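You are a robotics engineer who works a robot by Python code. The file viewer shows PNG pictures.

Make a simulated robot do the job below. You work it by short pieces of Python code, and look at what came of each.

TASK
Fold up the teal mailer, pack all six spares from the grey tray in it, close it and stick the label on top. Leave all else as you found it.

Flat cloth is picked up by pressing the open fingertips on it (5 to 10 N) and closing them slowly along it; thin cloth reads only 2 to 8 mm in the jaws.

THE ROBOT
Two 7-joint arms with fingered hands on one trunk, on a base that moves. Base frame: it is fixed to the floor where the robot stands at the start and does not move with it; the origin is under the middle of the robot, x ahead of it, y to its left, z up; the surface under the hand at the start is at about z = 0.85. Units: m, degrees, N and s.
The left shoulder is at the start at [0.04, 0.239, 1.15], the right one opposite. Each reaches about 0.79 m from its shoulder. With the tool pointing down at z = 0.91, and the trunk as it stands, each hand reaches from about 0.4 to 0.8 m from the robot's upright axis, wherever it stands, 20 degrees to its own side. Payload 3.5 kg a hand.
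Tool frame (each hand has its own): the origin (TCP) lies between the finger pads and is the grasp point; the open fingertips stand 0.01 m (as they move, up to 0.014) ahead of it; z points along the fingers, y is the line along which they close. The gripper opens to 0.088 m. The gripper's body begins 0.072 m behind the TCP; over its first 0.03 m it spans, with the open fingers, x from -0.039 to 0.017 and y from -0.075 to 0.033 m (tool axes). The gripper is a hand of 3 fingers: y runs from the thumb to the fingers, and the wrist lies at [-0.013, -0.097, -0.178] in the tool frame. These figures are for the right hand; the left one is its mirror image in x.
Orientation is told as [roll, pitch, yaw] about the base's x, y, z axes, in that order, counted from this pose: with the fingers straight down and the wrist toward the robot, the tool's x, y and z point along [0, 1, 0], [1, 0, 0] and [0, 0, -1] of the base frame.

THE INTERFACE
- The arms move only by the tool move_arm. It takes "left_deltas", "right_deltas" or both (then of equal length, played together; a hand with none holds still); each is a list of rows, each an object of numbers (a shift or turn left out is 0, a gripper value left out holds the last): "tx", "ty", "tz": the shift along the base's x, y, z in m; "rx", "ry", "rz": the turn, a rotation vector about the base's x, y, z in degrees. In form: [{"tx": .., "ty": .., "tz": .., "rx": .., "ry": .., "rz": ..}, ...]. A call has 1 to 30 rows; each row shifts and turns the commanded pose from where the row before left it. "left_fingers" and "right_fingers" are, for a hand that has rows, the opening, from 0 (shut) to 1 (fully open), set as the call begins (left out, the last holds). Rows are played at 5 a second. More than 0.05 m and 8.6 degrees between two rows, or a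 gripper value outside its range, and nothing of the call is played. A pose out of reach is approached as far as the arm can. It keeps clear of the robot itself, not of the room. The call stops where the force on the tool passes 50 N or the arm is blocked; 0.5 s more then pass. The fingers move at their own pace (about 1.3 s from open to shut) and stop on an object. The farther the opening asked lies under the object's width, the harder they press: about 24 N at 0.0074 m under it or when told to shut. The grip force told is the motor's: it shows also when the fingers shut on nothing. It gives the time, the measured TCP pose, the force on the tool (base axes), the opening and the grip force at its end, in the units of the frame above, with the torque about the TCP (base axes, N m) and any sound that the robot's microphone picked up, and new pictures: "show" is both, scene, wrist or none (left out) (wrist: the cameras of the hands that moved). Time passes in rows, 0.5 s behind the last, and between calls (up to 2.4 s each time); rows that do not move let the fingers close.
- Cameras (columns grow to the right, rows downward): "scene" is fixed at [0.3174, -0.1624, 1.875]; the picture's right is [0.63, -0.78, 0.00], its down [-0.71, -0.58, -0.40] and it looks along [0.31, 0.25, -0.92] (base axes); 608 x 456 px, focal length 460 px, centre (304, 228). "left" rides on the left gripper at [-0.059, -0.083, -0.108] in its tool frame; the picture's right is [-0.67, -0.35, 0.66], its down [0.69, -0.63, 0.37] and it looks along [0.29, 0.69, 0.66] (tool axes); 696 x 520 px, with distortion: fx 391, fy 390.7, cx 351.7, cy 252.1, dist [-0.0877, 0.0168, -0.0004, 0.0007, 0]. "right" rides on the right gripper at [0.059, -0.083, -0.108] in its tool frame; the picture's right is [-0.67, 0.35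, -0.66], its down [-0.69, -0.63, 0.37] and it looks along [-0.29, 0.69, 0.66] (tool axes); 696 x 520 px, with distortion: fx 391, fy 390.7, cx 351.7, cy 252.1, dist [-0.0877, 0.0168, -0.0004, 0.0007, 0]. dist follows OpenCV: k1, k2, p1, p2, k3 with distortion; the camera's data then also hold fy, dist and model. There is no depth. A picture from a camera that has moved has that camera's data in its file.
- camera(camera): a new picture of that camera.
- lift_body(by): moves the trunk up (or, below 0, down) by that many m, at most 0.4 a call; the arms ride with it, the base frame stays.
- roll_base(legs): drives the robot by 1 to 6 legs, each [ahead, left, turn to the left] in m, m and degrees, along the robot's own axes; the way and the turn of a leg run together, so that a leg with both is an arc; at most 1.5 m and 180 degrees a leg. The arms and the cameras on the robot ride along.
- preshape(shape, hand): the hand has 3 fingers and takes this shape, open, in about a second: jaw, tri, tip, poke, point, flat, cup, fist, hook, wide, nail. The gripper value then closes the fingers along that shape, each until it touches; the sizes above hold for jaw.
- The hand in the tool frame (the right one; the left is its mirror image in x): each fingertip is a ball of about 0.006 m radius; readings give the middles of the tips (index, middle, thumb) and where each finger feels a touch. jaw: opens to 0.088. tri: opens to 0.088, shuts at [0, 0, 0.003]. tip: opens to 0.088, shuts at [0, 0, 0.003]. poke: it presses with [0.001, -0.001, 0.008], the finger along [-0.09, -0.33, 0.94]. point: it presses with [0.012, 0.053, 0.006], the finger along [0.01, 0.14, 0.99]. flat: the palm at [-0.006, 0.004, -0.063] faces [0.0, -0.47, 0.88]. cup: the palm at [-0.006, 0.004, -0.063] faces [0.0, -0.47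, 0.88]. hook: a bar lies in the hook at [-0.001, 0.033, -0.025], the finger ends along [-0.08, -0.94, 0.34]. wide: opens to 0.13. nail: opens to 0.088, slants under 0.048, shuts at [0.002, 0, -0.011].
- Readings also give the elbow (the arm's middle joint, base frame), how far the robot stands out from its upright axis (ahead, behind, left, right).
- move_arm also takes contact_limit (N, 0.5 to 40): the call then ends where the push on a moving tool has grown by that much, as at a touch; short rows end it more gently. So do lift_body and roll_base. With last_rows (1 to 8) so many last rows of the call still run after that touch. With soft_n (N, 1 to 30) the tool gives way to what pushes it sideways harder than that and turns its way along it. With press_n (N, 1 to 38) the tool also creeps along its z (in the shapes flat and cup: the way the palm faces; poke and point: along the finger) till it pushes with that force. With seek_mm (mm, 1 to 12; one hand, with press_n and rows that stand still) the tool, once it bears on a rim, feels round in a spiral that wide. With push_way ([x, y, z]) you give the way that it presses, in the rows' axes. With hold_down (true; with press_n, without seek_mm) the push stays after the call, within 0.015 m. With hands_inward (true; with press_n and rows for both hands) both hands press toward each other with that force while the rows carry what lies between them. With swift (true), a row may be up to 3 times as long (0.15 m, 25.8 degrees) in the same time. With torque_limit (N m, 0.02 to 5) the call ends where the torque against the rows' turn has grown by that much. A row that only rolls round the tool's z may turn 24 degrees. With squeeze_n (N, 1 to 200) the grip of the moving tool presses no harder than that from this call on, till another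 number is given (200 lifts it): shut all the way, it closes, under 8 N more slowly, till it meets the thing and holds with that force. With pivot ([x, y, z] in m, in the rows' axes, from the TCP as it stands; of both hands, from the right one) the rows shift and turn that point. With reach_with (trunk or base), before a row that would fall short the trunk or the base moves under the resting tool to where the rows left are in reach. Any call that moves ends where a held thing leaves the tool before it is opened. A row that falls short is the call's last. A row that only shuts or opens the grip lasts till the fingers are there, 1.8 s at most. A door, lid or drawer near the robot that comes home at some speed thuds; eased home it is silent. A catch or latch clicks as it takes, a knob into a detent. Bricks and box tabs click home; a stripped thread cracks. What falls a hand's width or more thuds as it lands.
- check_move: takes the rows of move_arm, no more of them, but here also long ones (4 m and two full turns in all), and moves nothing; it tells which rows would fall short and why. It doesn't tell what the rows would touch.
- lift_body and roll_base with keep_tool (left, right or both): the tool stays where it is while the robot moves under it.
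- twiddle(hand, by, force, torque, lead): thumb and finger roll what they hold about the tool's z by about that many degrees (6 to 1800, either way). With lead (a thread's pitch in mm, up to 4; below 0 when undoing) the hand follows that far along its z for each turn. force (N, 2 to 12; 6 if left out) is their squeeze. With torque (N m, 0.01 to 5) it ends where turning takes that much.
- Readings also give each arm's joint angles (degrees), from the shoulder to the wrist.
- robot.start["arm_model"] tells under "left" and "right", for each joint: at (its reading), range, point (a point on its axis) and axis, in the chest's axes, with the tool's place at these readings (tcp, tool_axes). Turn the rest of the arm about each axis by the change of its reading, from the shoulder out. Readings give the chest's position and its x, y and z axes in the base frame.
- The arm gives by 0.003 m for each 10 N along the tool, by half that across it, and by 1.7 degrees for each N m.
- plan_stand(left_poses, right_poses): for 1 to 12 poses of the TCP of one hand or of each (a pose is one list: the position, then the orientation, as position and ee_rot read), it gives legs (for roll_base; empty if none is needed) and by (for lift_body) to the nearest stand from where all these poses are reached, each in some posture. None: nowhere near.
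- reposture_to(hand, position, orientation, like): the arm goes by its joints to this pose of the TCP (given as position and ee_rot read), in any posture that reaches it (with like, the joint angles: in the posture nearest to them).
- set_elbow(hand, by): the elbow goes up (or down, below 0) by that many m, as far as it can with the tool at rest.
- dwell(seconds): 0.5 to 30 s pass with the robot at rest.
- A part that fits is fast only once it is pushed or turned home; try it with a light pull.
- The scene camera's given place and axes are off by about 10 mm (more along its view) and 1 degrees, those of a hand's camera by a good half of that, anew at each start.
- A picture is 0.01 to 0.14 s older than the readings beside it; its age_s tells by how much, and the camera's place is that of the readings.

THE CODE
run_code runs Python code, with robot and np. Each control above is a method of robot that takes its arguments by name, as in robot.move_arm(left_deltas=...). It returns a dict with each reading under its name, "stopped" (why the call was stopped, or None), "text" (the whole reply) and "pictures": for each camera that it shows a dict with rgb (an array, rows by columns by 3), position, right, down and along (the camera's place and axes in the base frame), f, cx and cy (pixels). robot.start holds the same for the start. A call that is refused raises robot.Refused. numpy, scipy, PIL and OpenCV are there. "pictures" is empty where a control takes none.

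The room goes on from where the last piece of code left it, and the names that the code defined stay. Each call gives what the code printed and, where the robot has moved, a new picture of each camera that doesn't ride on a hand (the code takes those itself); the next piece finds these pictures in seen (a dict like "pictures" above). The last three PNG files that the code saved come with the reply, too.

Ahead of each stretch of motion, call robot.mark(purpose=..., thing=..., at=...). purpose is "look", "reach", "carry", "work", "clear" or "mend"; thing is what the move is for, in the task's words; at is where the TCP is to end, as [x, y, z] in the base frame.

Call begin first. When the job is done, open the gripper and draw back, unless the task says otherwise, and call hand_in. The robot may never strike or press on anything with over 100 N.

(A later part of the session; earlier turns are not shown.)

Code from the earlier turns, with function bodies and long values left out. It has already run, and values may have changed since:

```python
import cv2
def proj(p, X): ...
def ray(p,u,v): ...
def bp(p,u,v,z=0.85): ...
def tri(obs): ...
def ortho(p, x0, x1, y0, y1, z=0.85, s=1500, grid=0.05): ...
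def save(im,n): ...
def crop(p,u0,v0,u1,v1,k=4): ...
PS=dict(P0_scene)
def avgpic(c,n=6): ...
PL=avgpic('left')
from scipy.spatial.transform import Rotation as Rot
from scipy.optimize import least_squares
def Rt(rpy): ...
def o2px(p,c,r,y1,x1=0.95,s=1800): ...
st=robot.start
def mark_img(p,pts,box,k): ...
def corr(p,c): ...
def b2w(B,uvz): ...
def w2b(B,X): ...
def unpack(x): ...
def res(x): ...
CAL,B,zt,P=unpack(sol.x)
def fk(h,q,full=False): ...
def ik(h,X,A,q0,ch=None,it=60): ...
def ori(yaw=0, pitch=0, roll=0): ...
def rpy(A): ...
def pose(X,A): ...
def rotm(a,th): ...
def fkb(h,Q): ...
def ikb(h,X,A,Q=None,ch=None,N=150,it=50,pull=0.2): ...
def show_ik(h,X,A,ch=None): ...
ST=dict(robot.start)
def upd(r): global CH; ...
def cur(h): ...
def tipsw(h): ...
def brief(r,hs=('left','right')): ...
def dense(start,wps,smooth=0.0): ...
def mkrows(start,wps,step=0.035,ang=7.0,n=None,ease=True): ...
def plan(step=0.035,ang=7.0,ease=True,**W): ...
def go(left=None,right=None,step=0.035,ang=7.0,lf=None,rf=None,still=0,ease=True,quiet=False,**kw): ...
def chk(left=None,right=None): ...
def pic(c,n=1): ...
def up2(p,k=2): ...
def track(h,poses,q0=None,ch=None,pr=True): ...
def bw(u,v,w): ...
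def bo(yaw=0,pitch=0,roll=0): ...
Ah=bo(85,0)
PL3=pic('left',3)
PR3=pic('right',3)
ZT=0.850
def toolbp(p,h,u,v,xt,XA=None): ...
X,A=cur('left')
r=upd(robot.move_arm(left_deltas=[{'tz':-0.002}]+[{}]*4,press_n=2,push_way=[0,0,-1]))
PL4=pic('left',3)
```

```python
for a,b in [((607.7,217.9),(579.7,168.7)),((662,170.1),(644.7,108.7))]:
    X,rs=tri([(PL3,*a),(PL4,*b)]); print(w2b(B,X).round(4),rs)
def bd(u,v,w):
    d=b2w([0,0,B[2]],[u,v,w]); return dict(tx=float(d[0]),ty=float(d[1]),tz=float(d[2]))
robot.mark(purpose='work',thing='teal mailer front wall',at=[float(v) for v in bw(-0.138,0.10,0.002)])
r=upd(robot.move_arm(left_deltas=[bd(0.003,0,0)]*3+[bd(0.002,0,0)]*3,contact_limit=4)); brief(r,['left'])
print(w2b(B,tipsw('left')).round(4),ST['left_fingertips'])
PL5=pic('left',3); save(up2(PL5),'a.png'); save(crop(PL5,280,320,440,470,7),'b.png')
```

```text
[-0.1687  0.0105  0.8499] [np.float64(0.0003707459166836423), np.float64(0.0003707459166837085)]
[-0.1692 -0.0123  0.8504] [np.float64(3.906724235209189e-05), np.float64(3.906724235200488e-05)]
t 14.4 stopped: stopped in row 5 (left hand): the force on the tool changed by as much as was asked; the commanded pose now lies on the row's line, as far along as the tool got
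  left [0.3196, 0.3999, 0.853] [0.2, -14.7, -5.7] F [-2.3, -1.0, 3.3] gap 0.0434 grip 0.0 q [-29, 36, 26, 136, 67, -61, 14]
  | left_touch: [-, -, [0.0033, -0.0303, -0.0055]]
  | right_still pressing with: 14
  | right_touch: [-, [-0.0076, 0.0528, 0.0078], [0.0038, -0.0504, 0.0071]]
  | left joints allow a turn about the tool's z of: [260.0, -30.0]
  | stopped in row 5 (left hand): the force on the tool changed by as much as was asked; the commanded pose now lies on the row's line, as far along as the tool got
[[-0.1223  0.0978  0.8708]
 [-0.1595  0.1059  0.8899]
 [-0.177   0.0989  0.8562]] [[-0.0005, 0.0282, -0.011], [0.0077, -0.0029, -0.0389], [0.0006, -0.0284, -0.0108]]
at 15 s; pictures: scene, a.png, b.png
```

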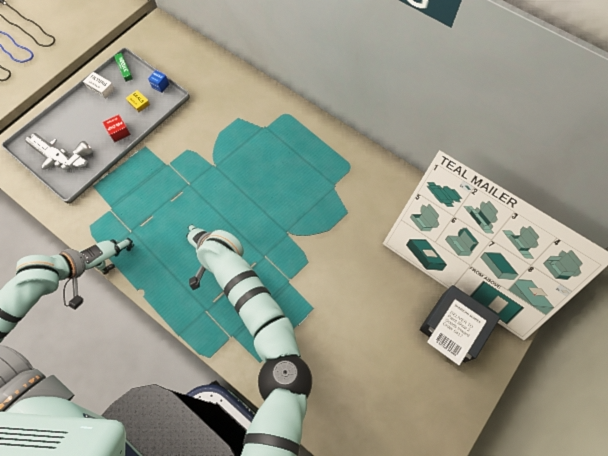

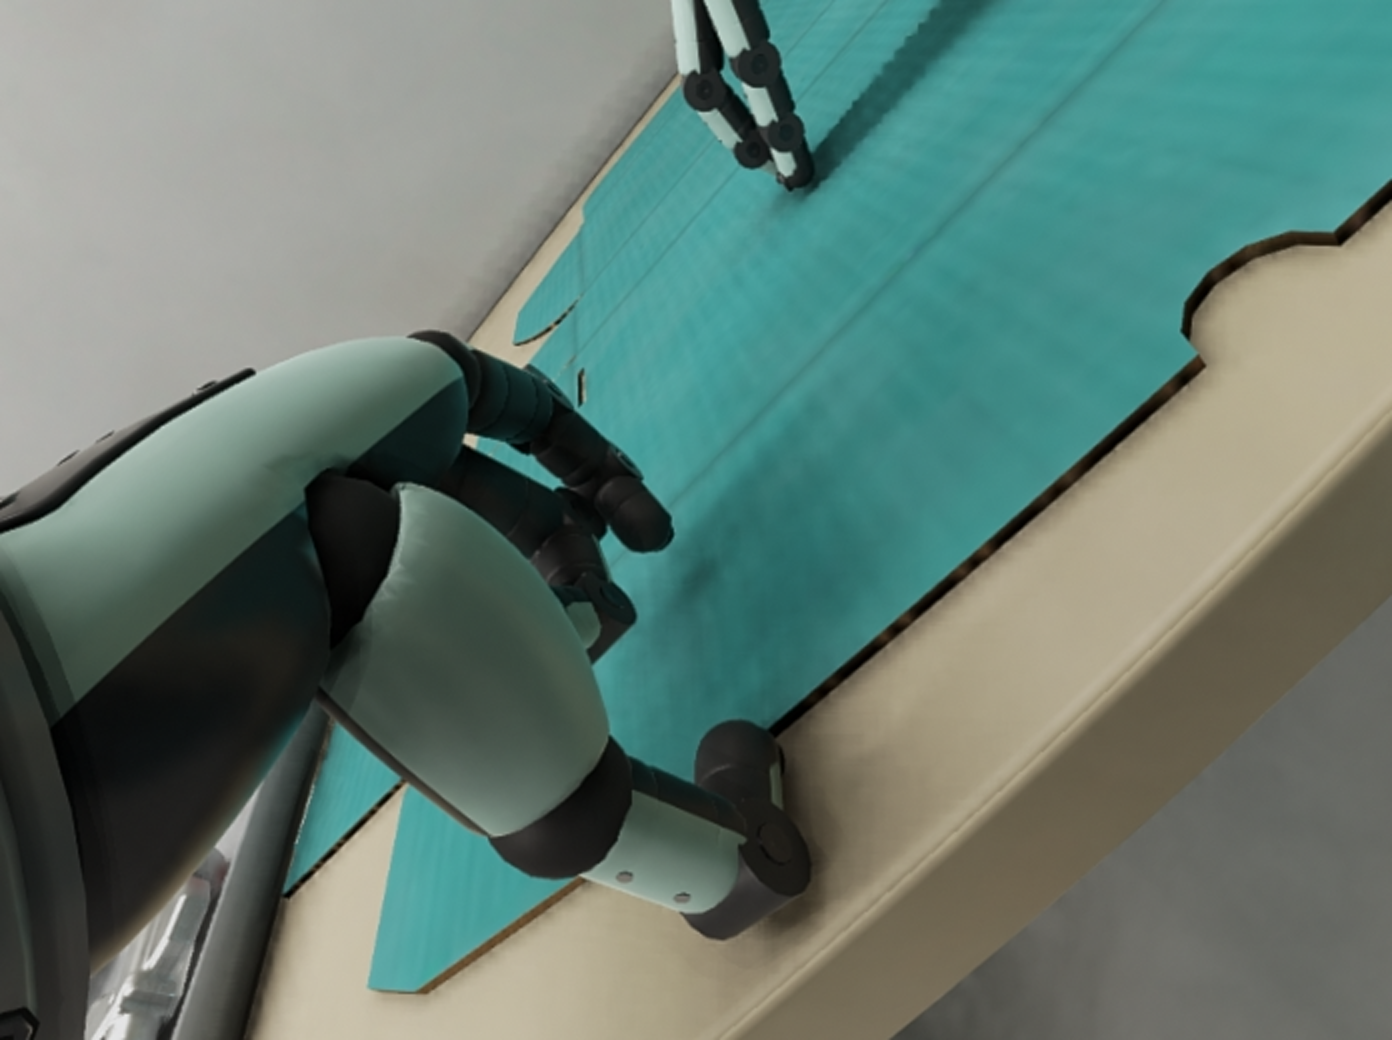

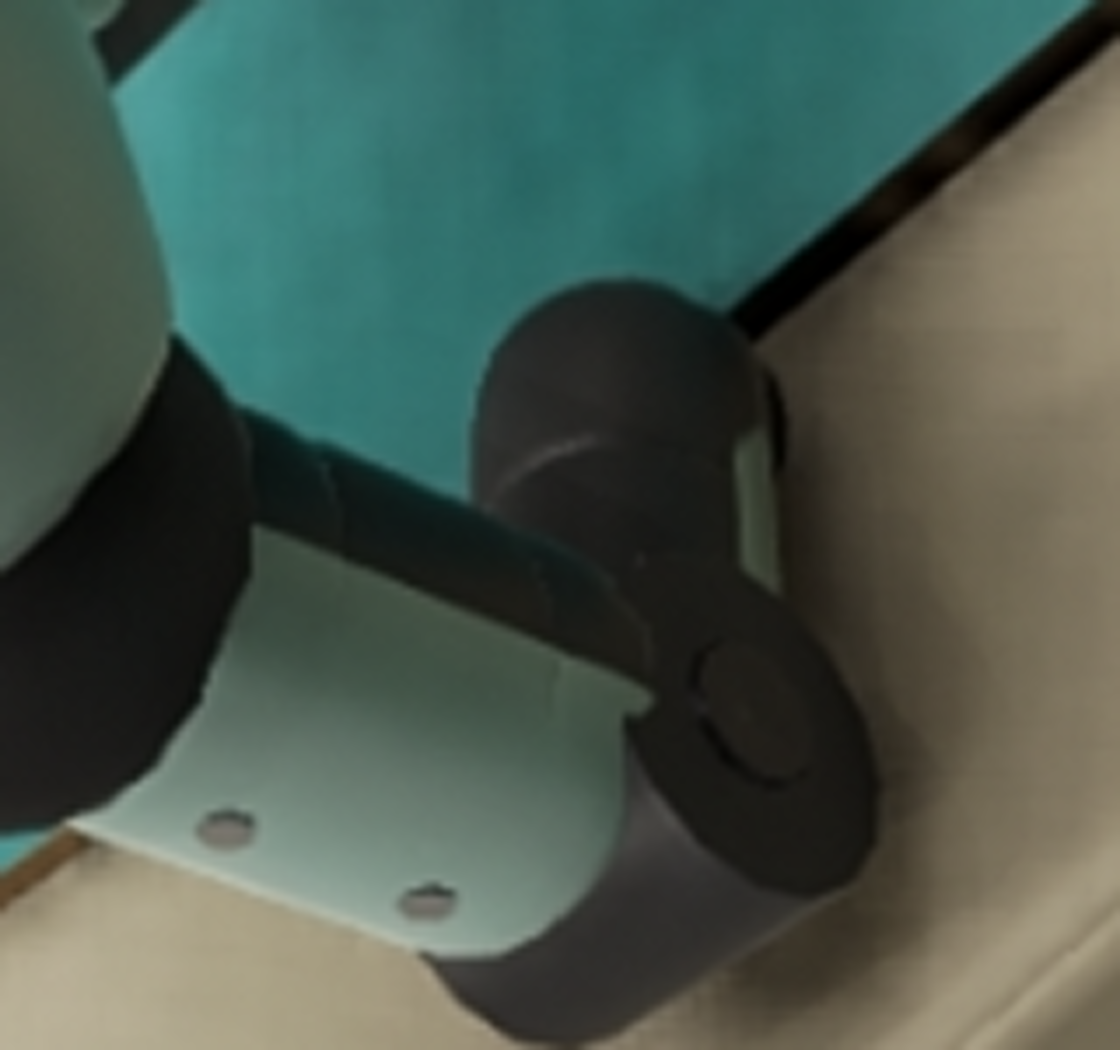

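```python
r=upd(robot.move_arm(left_deltas=[bd(0.002,0,0)]*4+[{}]*2,press_n=2,push_way=[0,0,-1])); brief(r,['left','right'])
print(w2b(B,tipsw('left')).round(4),ST['left_fingertips'])
PL6=pic('left',3); save(up2(PL6),'a.png'); save(crop(PL6,280,320,440,470,7),'b.png')
```

```text
t 18.2 stopped: None
  left [0.3258, 0.4009, 0.8527] [0.2, -15.1, -5.7] F [-7.3, 1.3, 1.9] gap 0.0444 grip 0.0 q [-28, 36, 25, 135, 66, -61, 14]
  right [0.4545, 0.258, 0.8608] [-0.2, -1.1, 78.7] F [1.4, -1.2, 13.6] gap 0.0798 grip 0.0 q [91, -4, -79, 52, 99, -49, 5]
  | left_mean force: [-7.57, 1.58, 2.16]
  | left_touch: [-, -, [0.0022, -0.0259, -0.0053]]
  | right_mean force: [1.95, -1.09, 14.51]
  | right_still pressing with: 14
  | right_touch: [-, [-0.0081, 0.0537, 0.0093], [0.0025, -0.0504, 0.0074]]
  | left joints allow a turn about the tool's z of: [260.0, -40.0]
[[-0.1163  0.0994  0.8707]
 [-0.1536  0.1075  0.8895]
 [-0.1714  0.1     0.8565]] [[-0.0005, 0.0282, -0.011], [0.0077, -0.0029, -0.0389], [0.0001, -0.0286, -0.0117]]
at 18 s; pictures: scene, a.png, b.png
```

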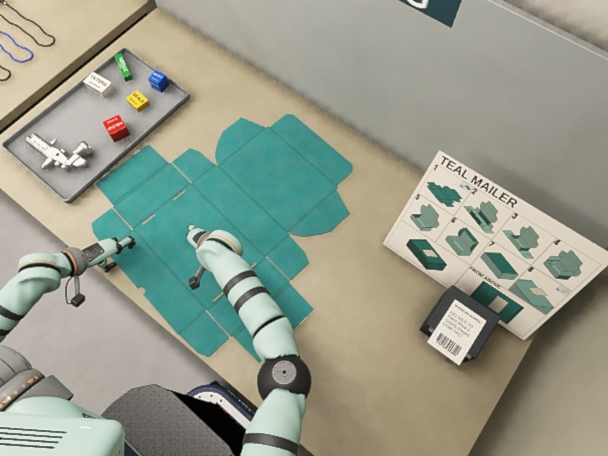

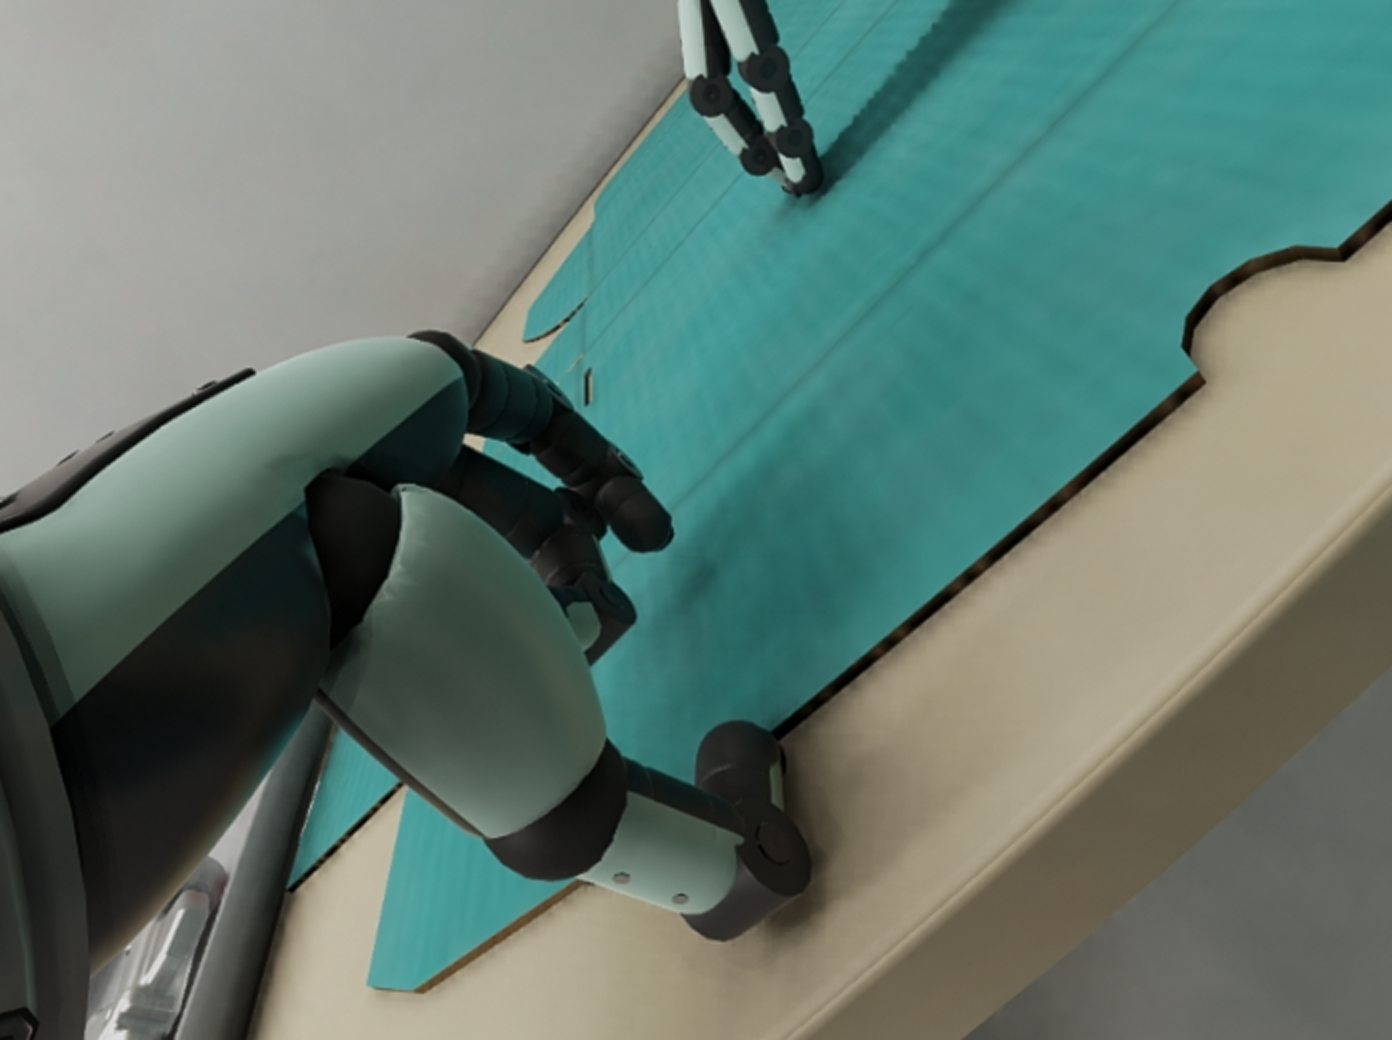

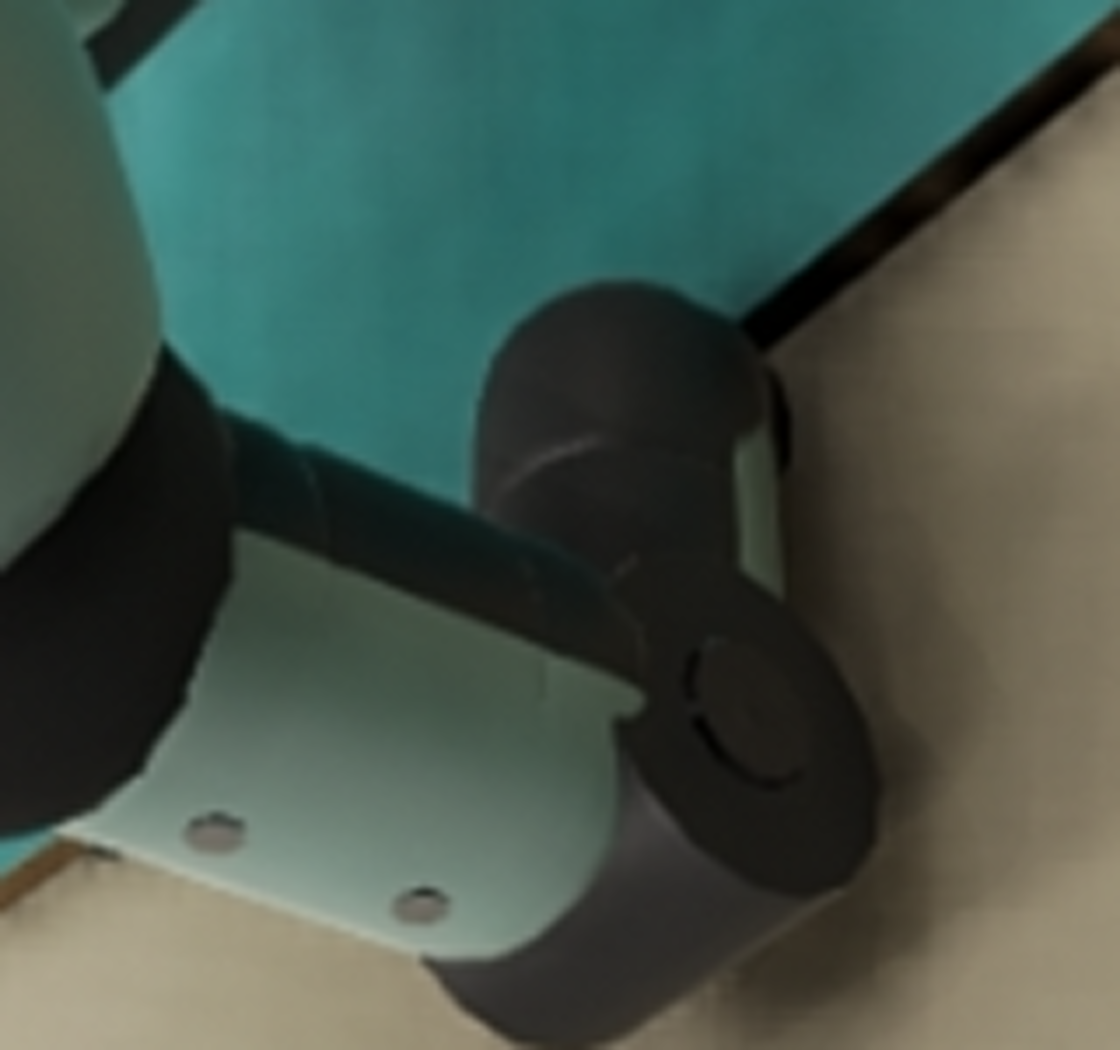

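```python
ud=[float(np.cos(B[2])),float(np.sin(B[2])),0.0]
r=upd(robot.move_arm(left_deltas=[bd(0.0,0,0.002)]*5+[{}]*1,press_n=5,push_way=ud)); brief(r,['left','right'])
print(w2b(B,tipsw('left')).round(4),ST['left_fingertips'])
PL7=pic('left',3); save(up2(PL7),'a.png'); save(crop(PL7,280,320,440,470,7),'b.png')
```

```text
t 22.0 stopped: None
  left [0.3284, 0.4002, 0.8635] [0.2, -15.4, -5.6] F [0.7, -0.3, 0.2] gap 0.0443 grip 0.0 q [-28, 38, 26, 136, 67, -62, 16]
  right [0.4535, 0.2582, 0.861] [-0.3, -1.3, 78.8] F [0.9, 0.9, 15.1] gap 0.078 grip 0.2 q [90, -4, -79, 52, 99, -49, 5]
  | right_still pressing with: 14
  | right_touch: [-, [-0.0073, 0.0525, 0.0084], [0.0033, -0.0505, 0.007]]
  | left joints allow a turn about the tool's z of: [270.0, -30.0]
[[-0.1138  0.099   0.8816]
 [-0.1512  0.1071  0.9003]
 [-0.1677  0.099   0.8673]] [[-0.0005, 0.0282, -0.011], [0.0077, -0.0029, -0.0389], [-0.0004, -0.0276, -0.0115]]
at 22 s; pictures: scene, a.png, b.png
```

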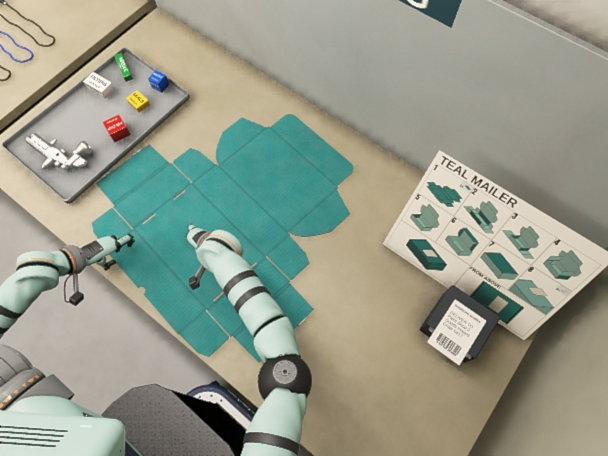

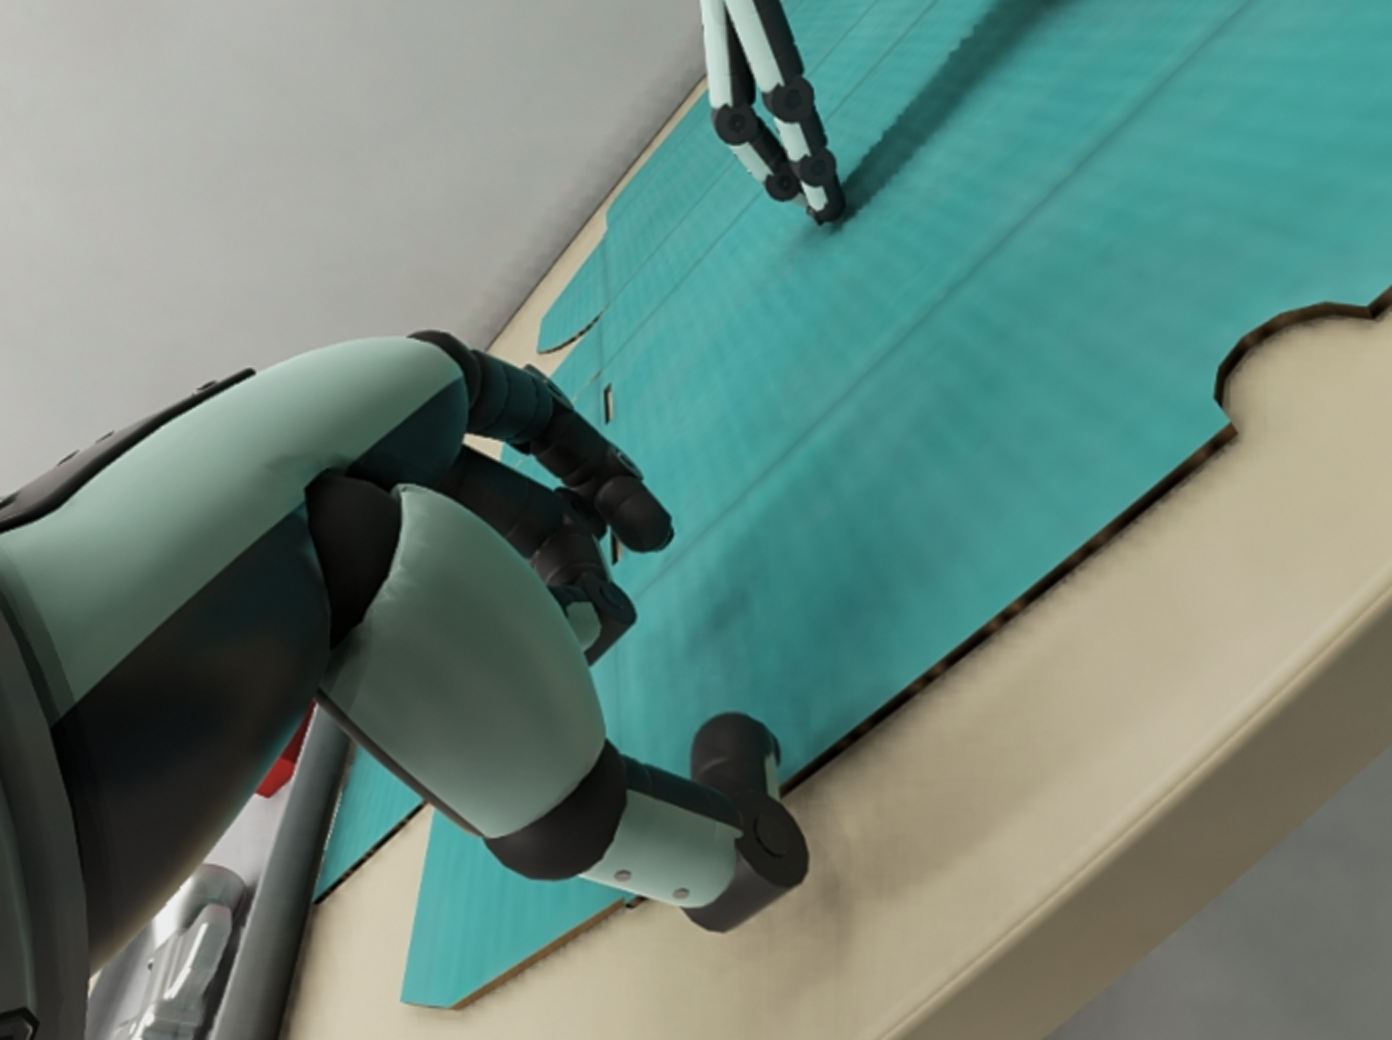

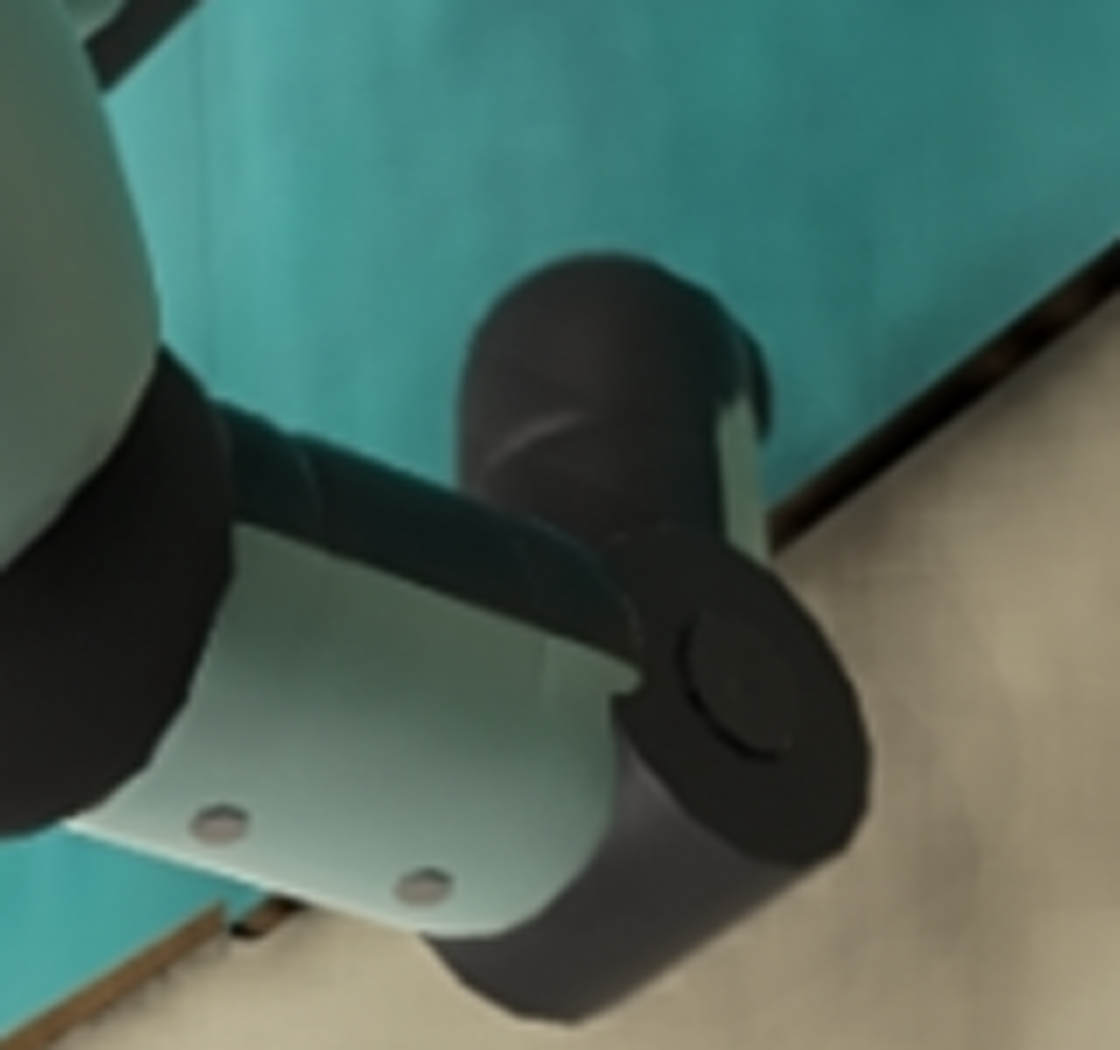

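```python
PLa=pic('left',8);PRa=pic('right',8)
def gam(im,g=0.5): return (255*(im/255.)**g).astype(np.uint8)
save(gam(np.hstack([crop(PRa,240,410,320,490,9),crop(PL,385,410,465,490,9)])),'a.png')
save(gam(crop(PLa,340,20,440,120,12)),'b.png')
save(gam(np.hstack([crop(PLa,330,340,410,420,9),crop(PLa,280,215,360,295,9)])),'c.png')
```

```text
at 25 s; pictures: a.png, b.png, c.png
```

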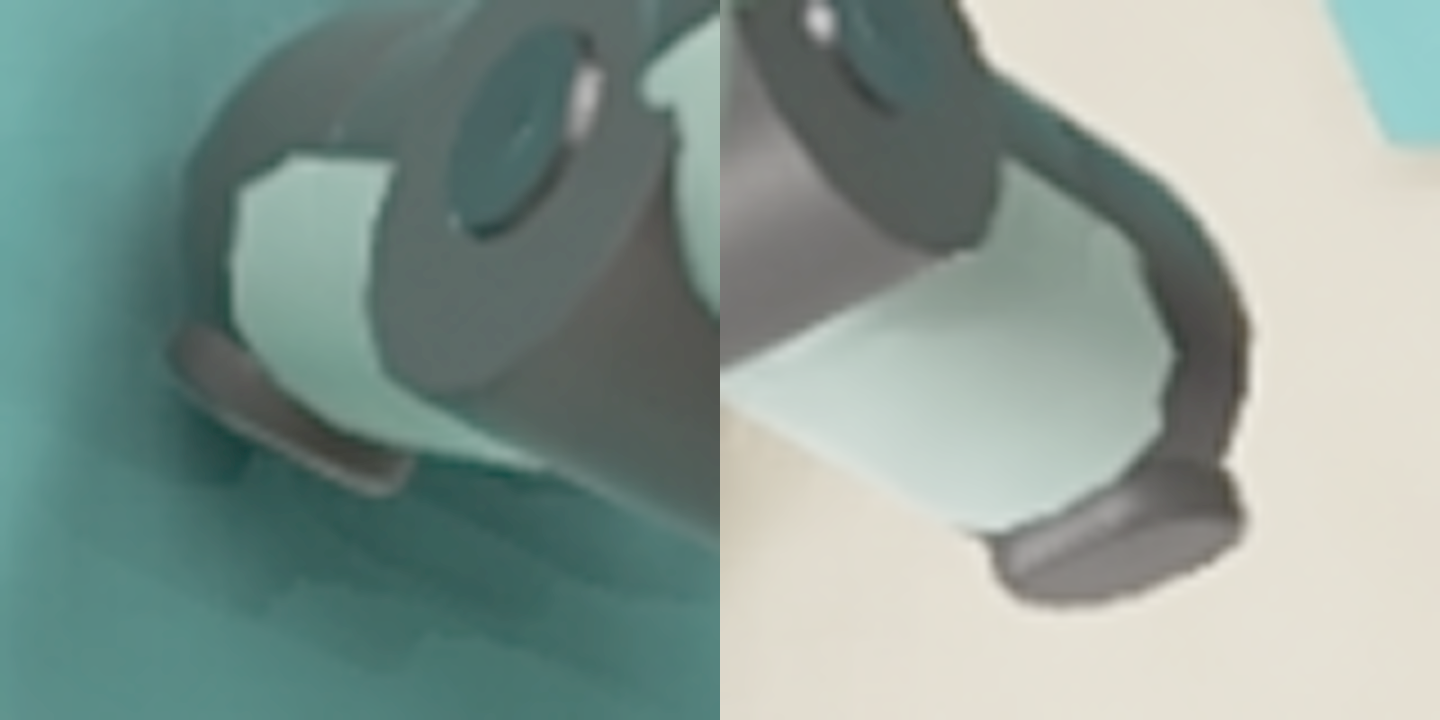

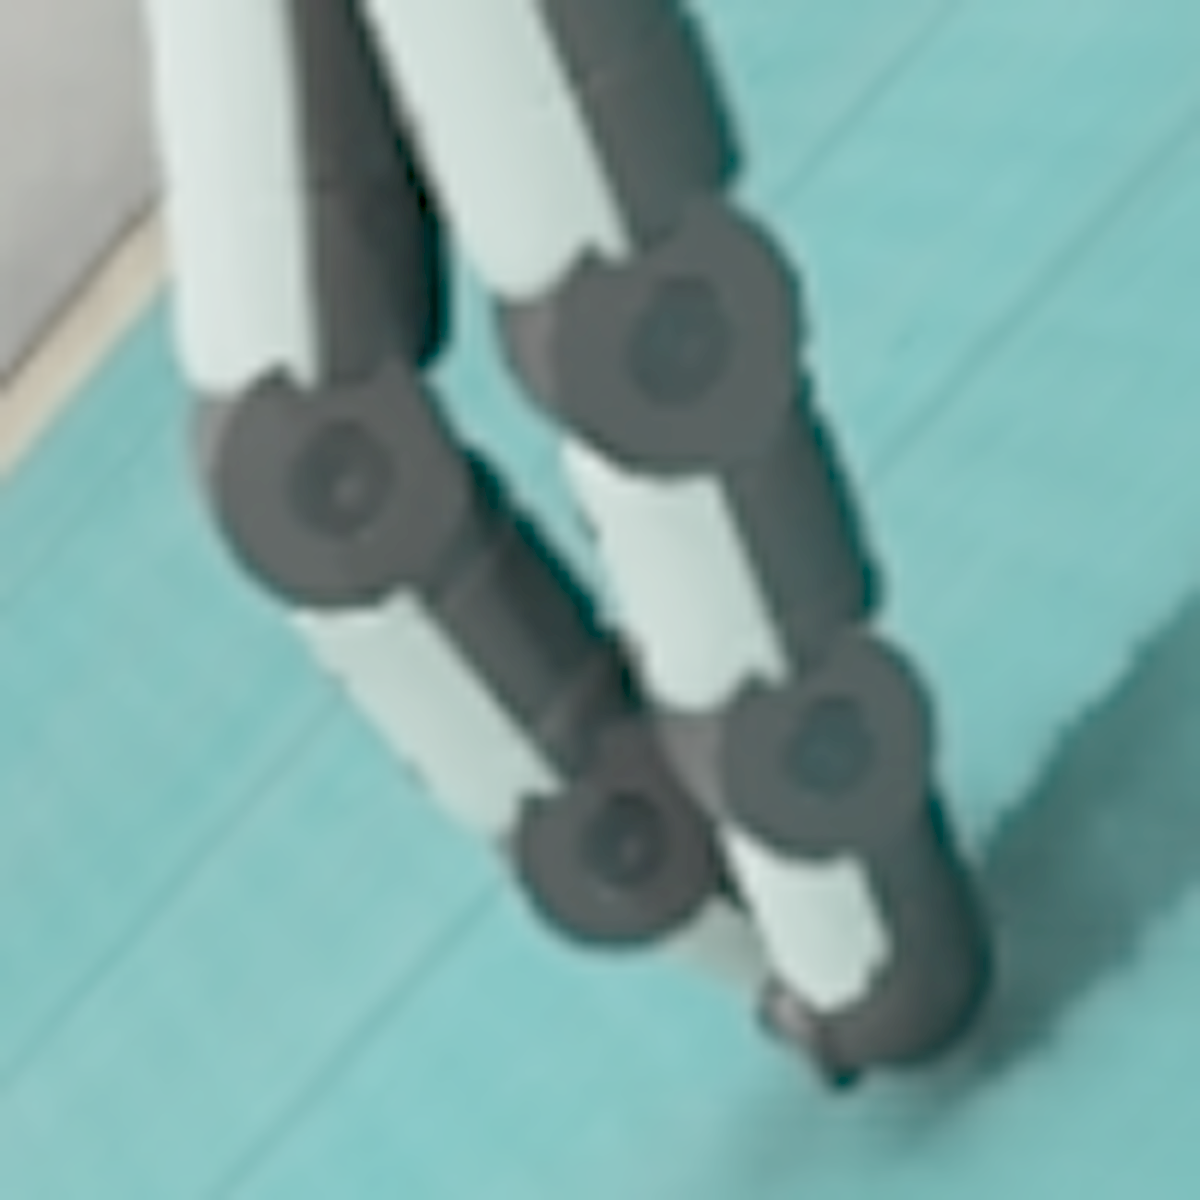

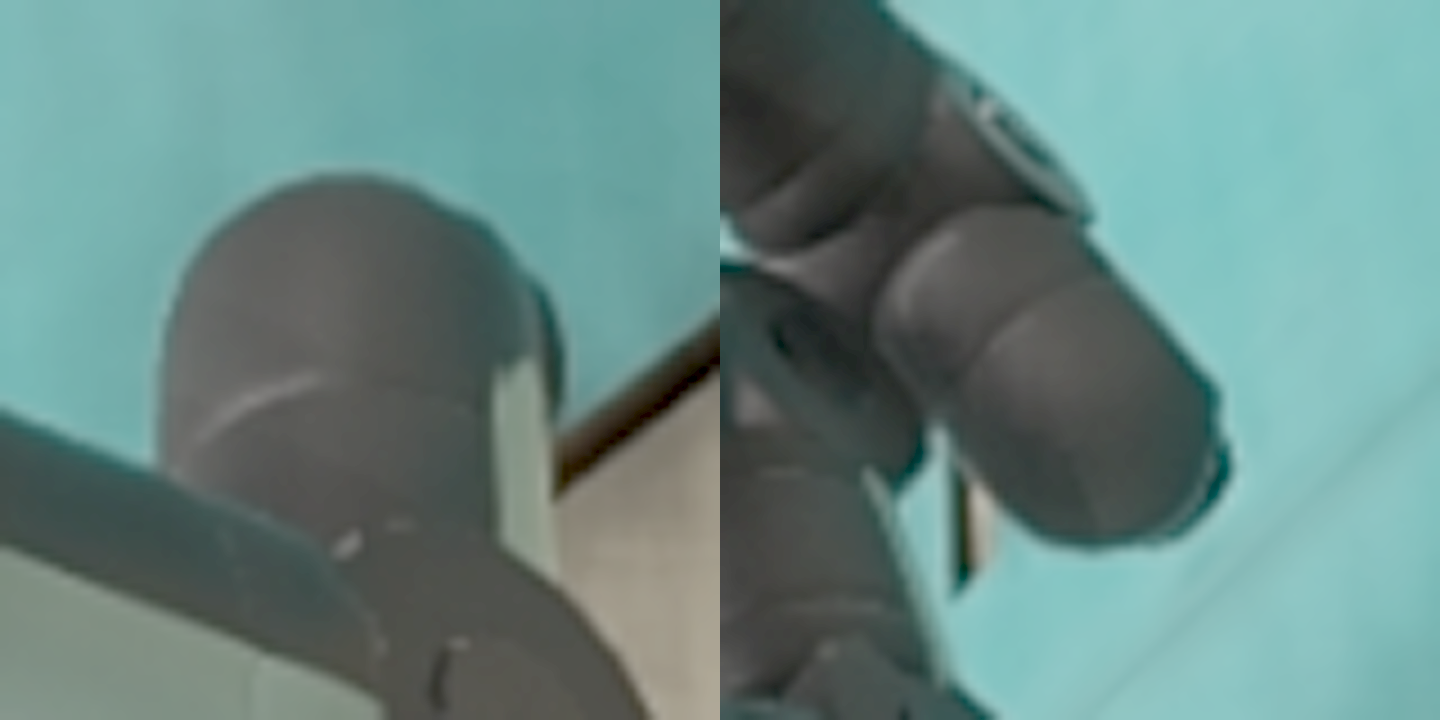

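```python
G=dict(D=0.0912,W=0.139,HF=0.0805,HB=0.083,HO=0.0855,ST=0.006,HI=0.080,LD=0.1755,LW=0.131,TK=0.074)
def hinge(p,ax,deg):
    R=Rot.from_rotvec(np.array(ax,float)*np.radians(deg)).as_matrix(); T=np.eye(4);T[:3,:3]=R;T[:3,3]=np.array(p)-R@np.array(p);return T
def model(a):
    g=lambda k:a.get(k,0); D,W=G['D'],G['W']; out={}
    def add(n,T,pts): 
        p=np.array([[x,y,0,1] for x,y in pts])@T.T; out[n]=p[:,:3]+[0,0,ZT+0.0015]
    I=np.eye(4); add('base',I,[(-D,-W),(D,-W),(D,W),(-D,W)])
    Tf=hinge([-D,0,0],[0,1,0],g('f')); f=-D-G['HF']
    add('front',Tf,[(-D,-W),(f,-W),(f,-0.011),(f+0.008,0),(f,0.011),(f,W),(-D,W)])
    Tb=hinge([D,0,0],[0,-1,0],g('b')); b=D+G['HB']; add('back',Tb,[(D,-W),(b,-W),(b,W),(D,W)])
    Tl=Tb@hinge([b,0,0],[0,-1,0],g('l')); l=b+G['LD'];LW=G['LW']; add('lid',Tl,[(b,-LW),(l,-LW),(l,LW),(b,LW)])
    Tt=Tl@hinge([l,0,0],[0,-1,0],g('t')); t=l+G['TK']; w=LW-0.005
    add('tuck',Tt,[(l,-w),(t-0.02,-w),(t-0.006,-w+0.006),(t,-w+0.02),(t,w-0.02),(t-0.006,w-0.006),(t-0.02,w),(l,w)])
    for s,n in((1,'L'),(-1,'R')):
        e=W-0.001
        add('ef'+n,Tf@hinge([0,s*e,0],[s,0,0],g('ef'+n)),[(-D-0.002,s*e),(-D-0.003,s*0.225),(-0.1545,s*0.225),(-0.166,s*0.203),(f+0.0025,s*e)])
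        add('eb'+n,Tb@hinge([0,s*e,0],[s,0,0],g('eb'+n)),[(D+0.002,s*e),(D+0.003,s*0.225),(0.1548,s*0.225),(0.166,s*0.203),(b-0.004,s*e)])
        add('d'+n,Tl@hinge([0,s*LW,0],[s,0,0],g('d'+n)),[(b+0.002,s*LW),(0.18,s*0.15),(0.192,s*0.167),(0.215,s*0.185),(0.249,s*0.2035),(0.316,s*0.2035),(l-0.005,s*LW)])
        T1=hinge([0,s*W,0],[s,0,0],g('o'+n)); o=W+G['HO']; add('o'+n,T1,[(-D,s*W),(-D-0.001,s*o),(D+0.001,s*o),(D,s*W)])
        T2=T1@hinge([0,s*o,0],[s,0,0],g('s'+n)); o2=o+G['ST']; T3=T2@hinge([0,s*o2,0],[s,0,0],g('i'+n)); o3=o2+G['HI']
        add('i'+n,T3,[(-0.088,s*o2),(-0.084,s*o3),(0.084,s*o3),(0.088,s*o2)])
        for k,(u0,u1) in enumerate([(-0.066,-0.0295),(0.0295,0.066)]): add(f'slot{k}'+n,I,[(u0,s*0.133),(u1,s*0.133),(u1,s*0.1375),(u0,s*0.1375)])
    return out
def overlay(p,a,Bx=None,k=2,box=None,only=None):
    Bx=B if Bx is None else Bx
    box=box or (0,0,p['rgb'].shape[1],p['rgb'].shape[0]); im=np.ascontiguousarray(crop(p,*box,k))
    for n,pts in model(a).items():
        if only and not any(n.startswith(o) for o in only): continue
        Wp=b2w(Bx,pts)
        for i in range(len(Wp)):
            seg=Wp[i]+np.linspace(0,1,25)[:,None]*(Wp[(i+1)%len(Wp)]-Wp[i]); d=seg-p['position']; z=d@p['along']
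            ok=(z>0.01)&(np.linalg.norm(d,axis=1)<2.0*z); uv=(proj(p,seg)+.5-box[:2])*k
            for j in range(24):
                if ok[j] and ok[j+1]: cv2.line(im,tuple(uv[j].round().astype(int).tolist()),tuple(uv[j+1].round().astype(int).tolist()),(255,40,40),1)
    return im
def teal(im):
    f=im.astype(float); return np.clip(((f[...,1]+f[...,2])/2-f[...,0])/(f.sum(2)/3+10)/0.45,0,1)
def fit_flat(p,names,a={},B0=None):
    # slide the outline of the named panels onto the teal/table border
    from scipy.ndimage import map_coordinates,gaussian_filter
    Bx=np.array(B if B0 is None else B0); T=gaussian_filter(teal(p['rgb']),0.6); M=model(a); S=[]
    for n in names:
        q=M[n];c=q.mean(0)
        for i in range(len(q)):
            e=q[(i+1)%len(q)]-q[i];Ln=np.linalg.norm(e); nn=np.array([e[1],-e[0],0])/Ln
            if nn@(q[i]+e/2-c)<0: nn=-nn
            for t in np.arange(0.006,Ln-0.004,0.005): S.append((q[i]+e*t/Ln,nn))
    Pn=np.array([s[0] for s in S]);Nn=np.array([s[1] for s in S]); ds=np.linspace(-0.014,0.014,57)
    for it in range(4):
        pts=Pn[:,None]+ds[None,:,None]*Nn[:,None]; uv=proj(p,b2w(Bx,pts.reshape(-1,3)))
        val=map_coordinates(T,[uv[:,1],uv[:,0]],order=1).reshape(len(Pn),-1)
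        ok=(val[:,:8].min(1)>0.8)&(val[:,-8:].max(1)<0.1); off=val.sum(1)*0.0005-0.01425
        A=np.c_[Nn[:,0],Nn[:,1],-Pn[:,1]*Nn[:,0]+Pn[:,0]*Nn[:,1],np.ones(len(Pn))][ok]
        s=least_squares(lambda x:A@x-off[ok],np.zeros(4),loss='soft_l1',f_scale=0.0007).x
        d=b2w([0,0,Bx[2]],[s[0],s[1],0]); Bx=Bx+[d[0],d[1],s[2]]
    return Bx,ok.sum(),s[3]
PS7=pic('scene',4); PSc=corr(PS,CAL['scene'])
nm=['front','efL','efR','ebL','ebR','dL','dR','tuck','iL','iR']
Ba,n,gr=fit_flat(PSc,nm); print(Ba,n,gr,B)
Bb,n,gr=fit_flat(PS7,nm); print(Bb,n,gr)
B=B+(Bb-Ba); print(B[:2],np.degrees(B[2]))
save(overlay(PS7,{},k=4,box=(60,90,380,370)),'a.png'); save(overlay(PLa,{}),'b.png'); save(overlay(PRa,{}),'c.png')
```

```text
[ 0.4565301   0.28906982 -0.10056453] 370 0.0008194833437331792 [ 0.45592154  0.28751454 -0.09911954]
[ 0.46114271  0.2887071  -0.11997233] 382 0.000757480478187447
[0.46053414 0.28715182] -6.791115733554001
at 28 s; pictures: a.png, b.png, c.png
```

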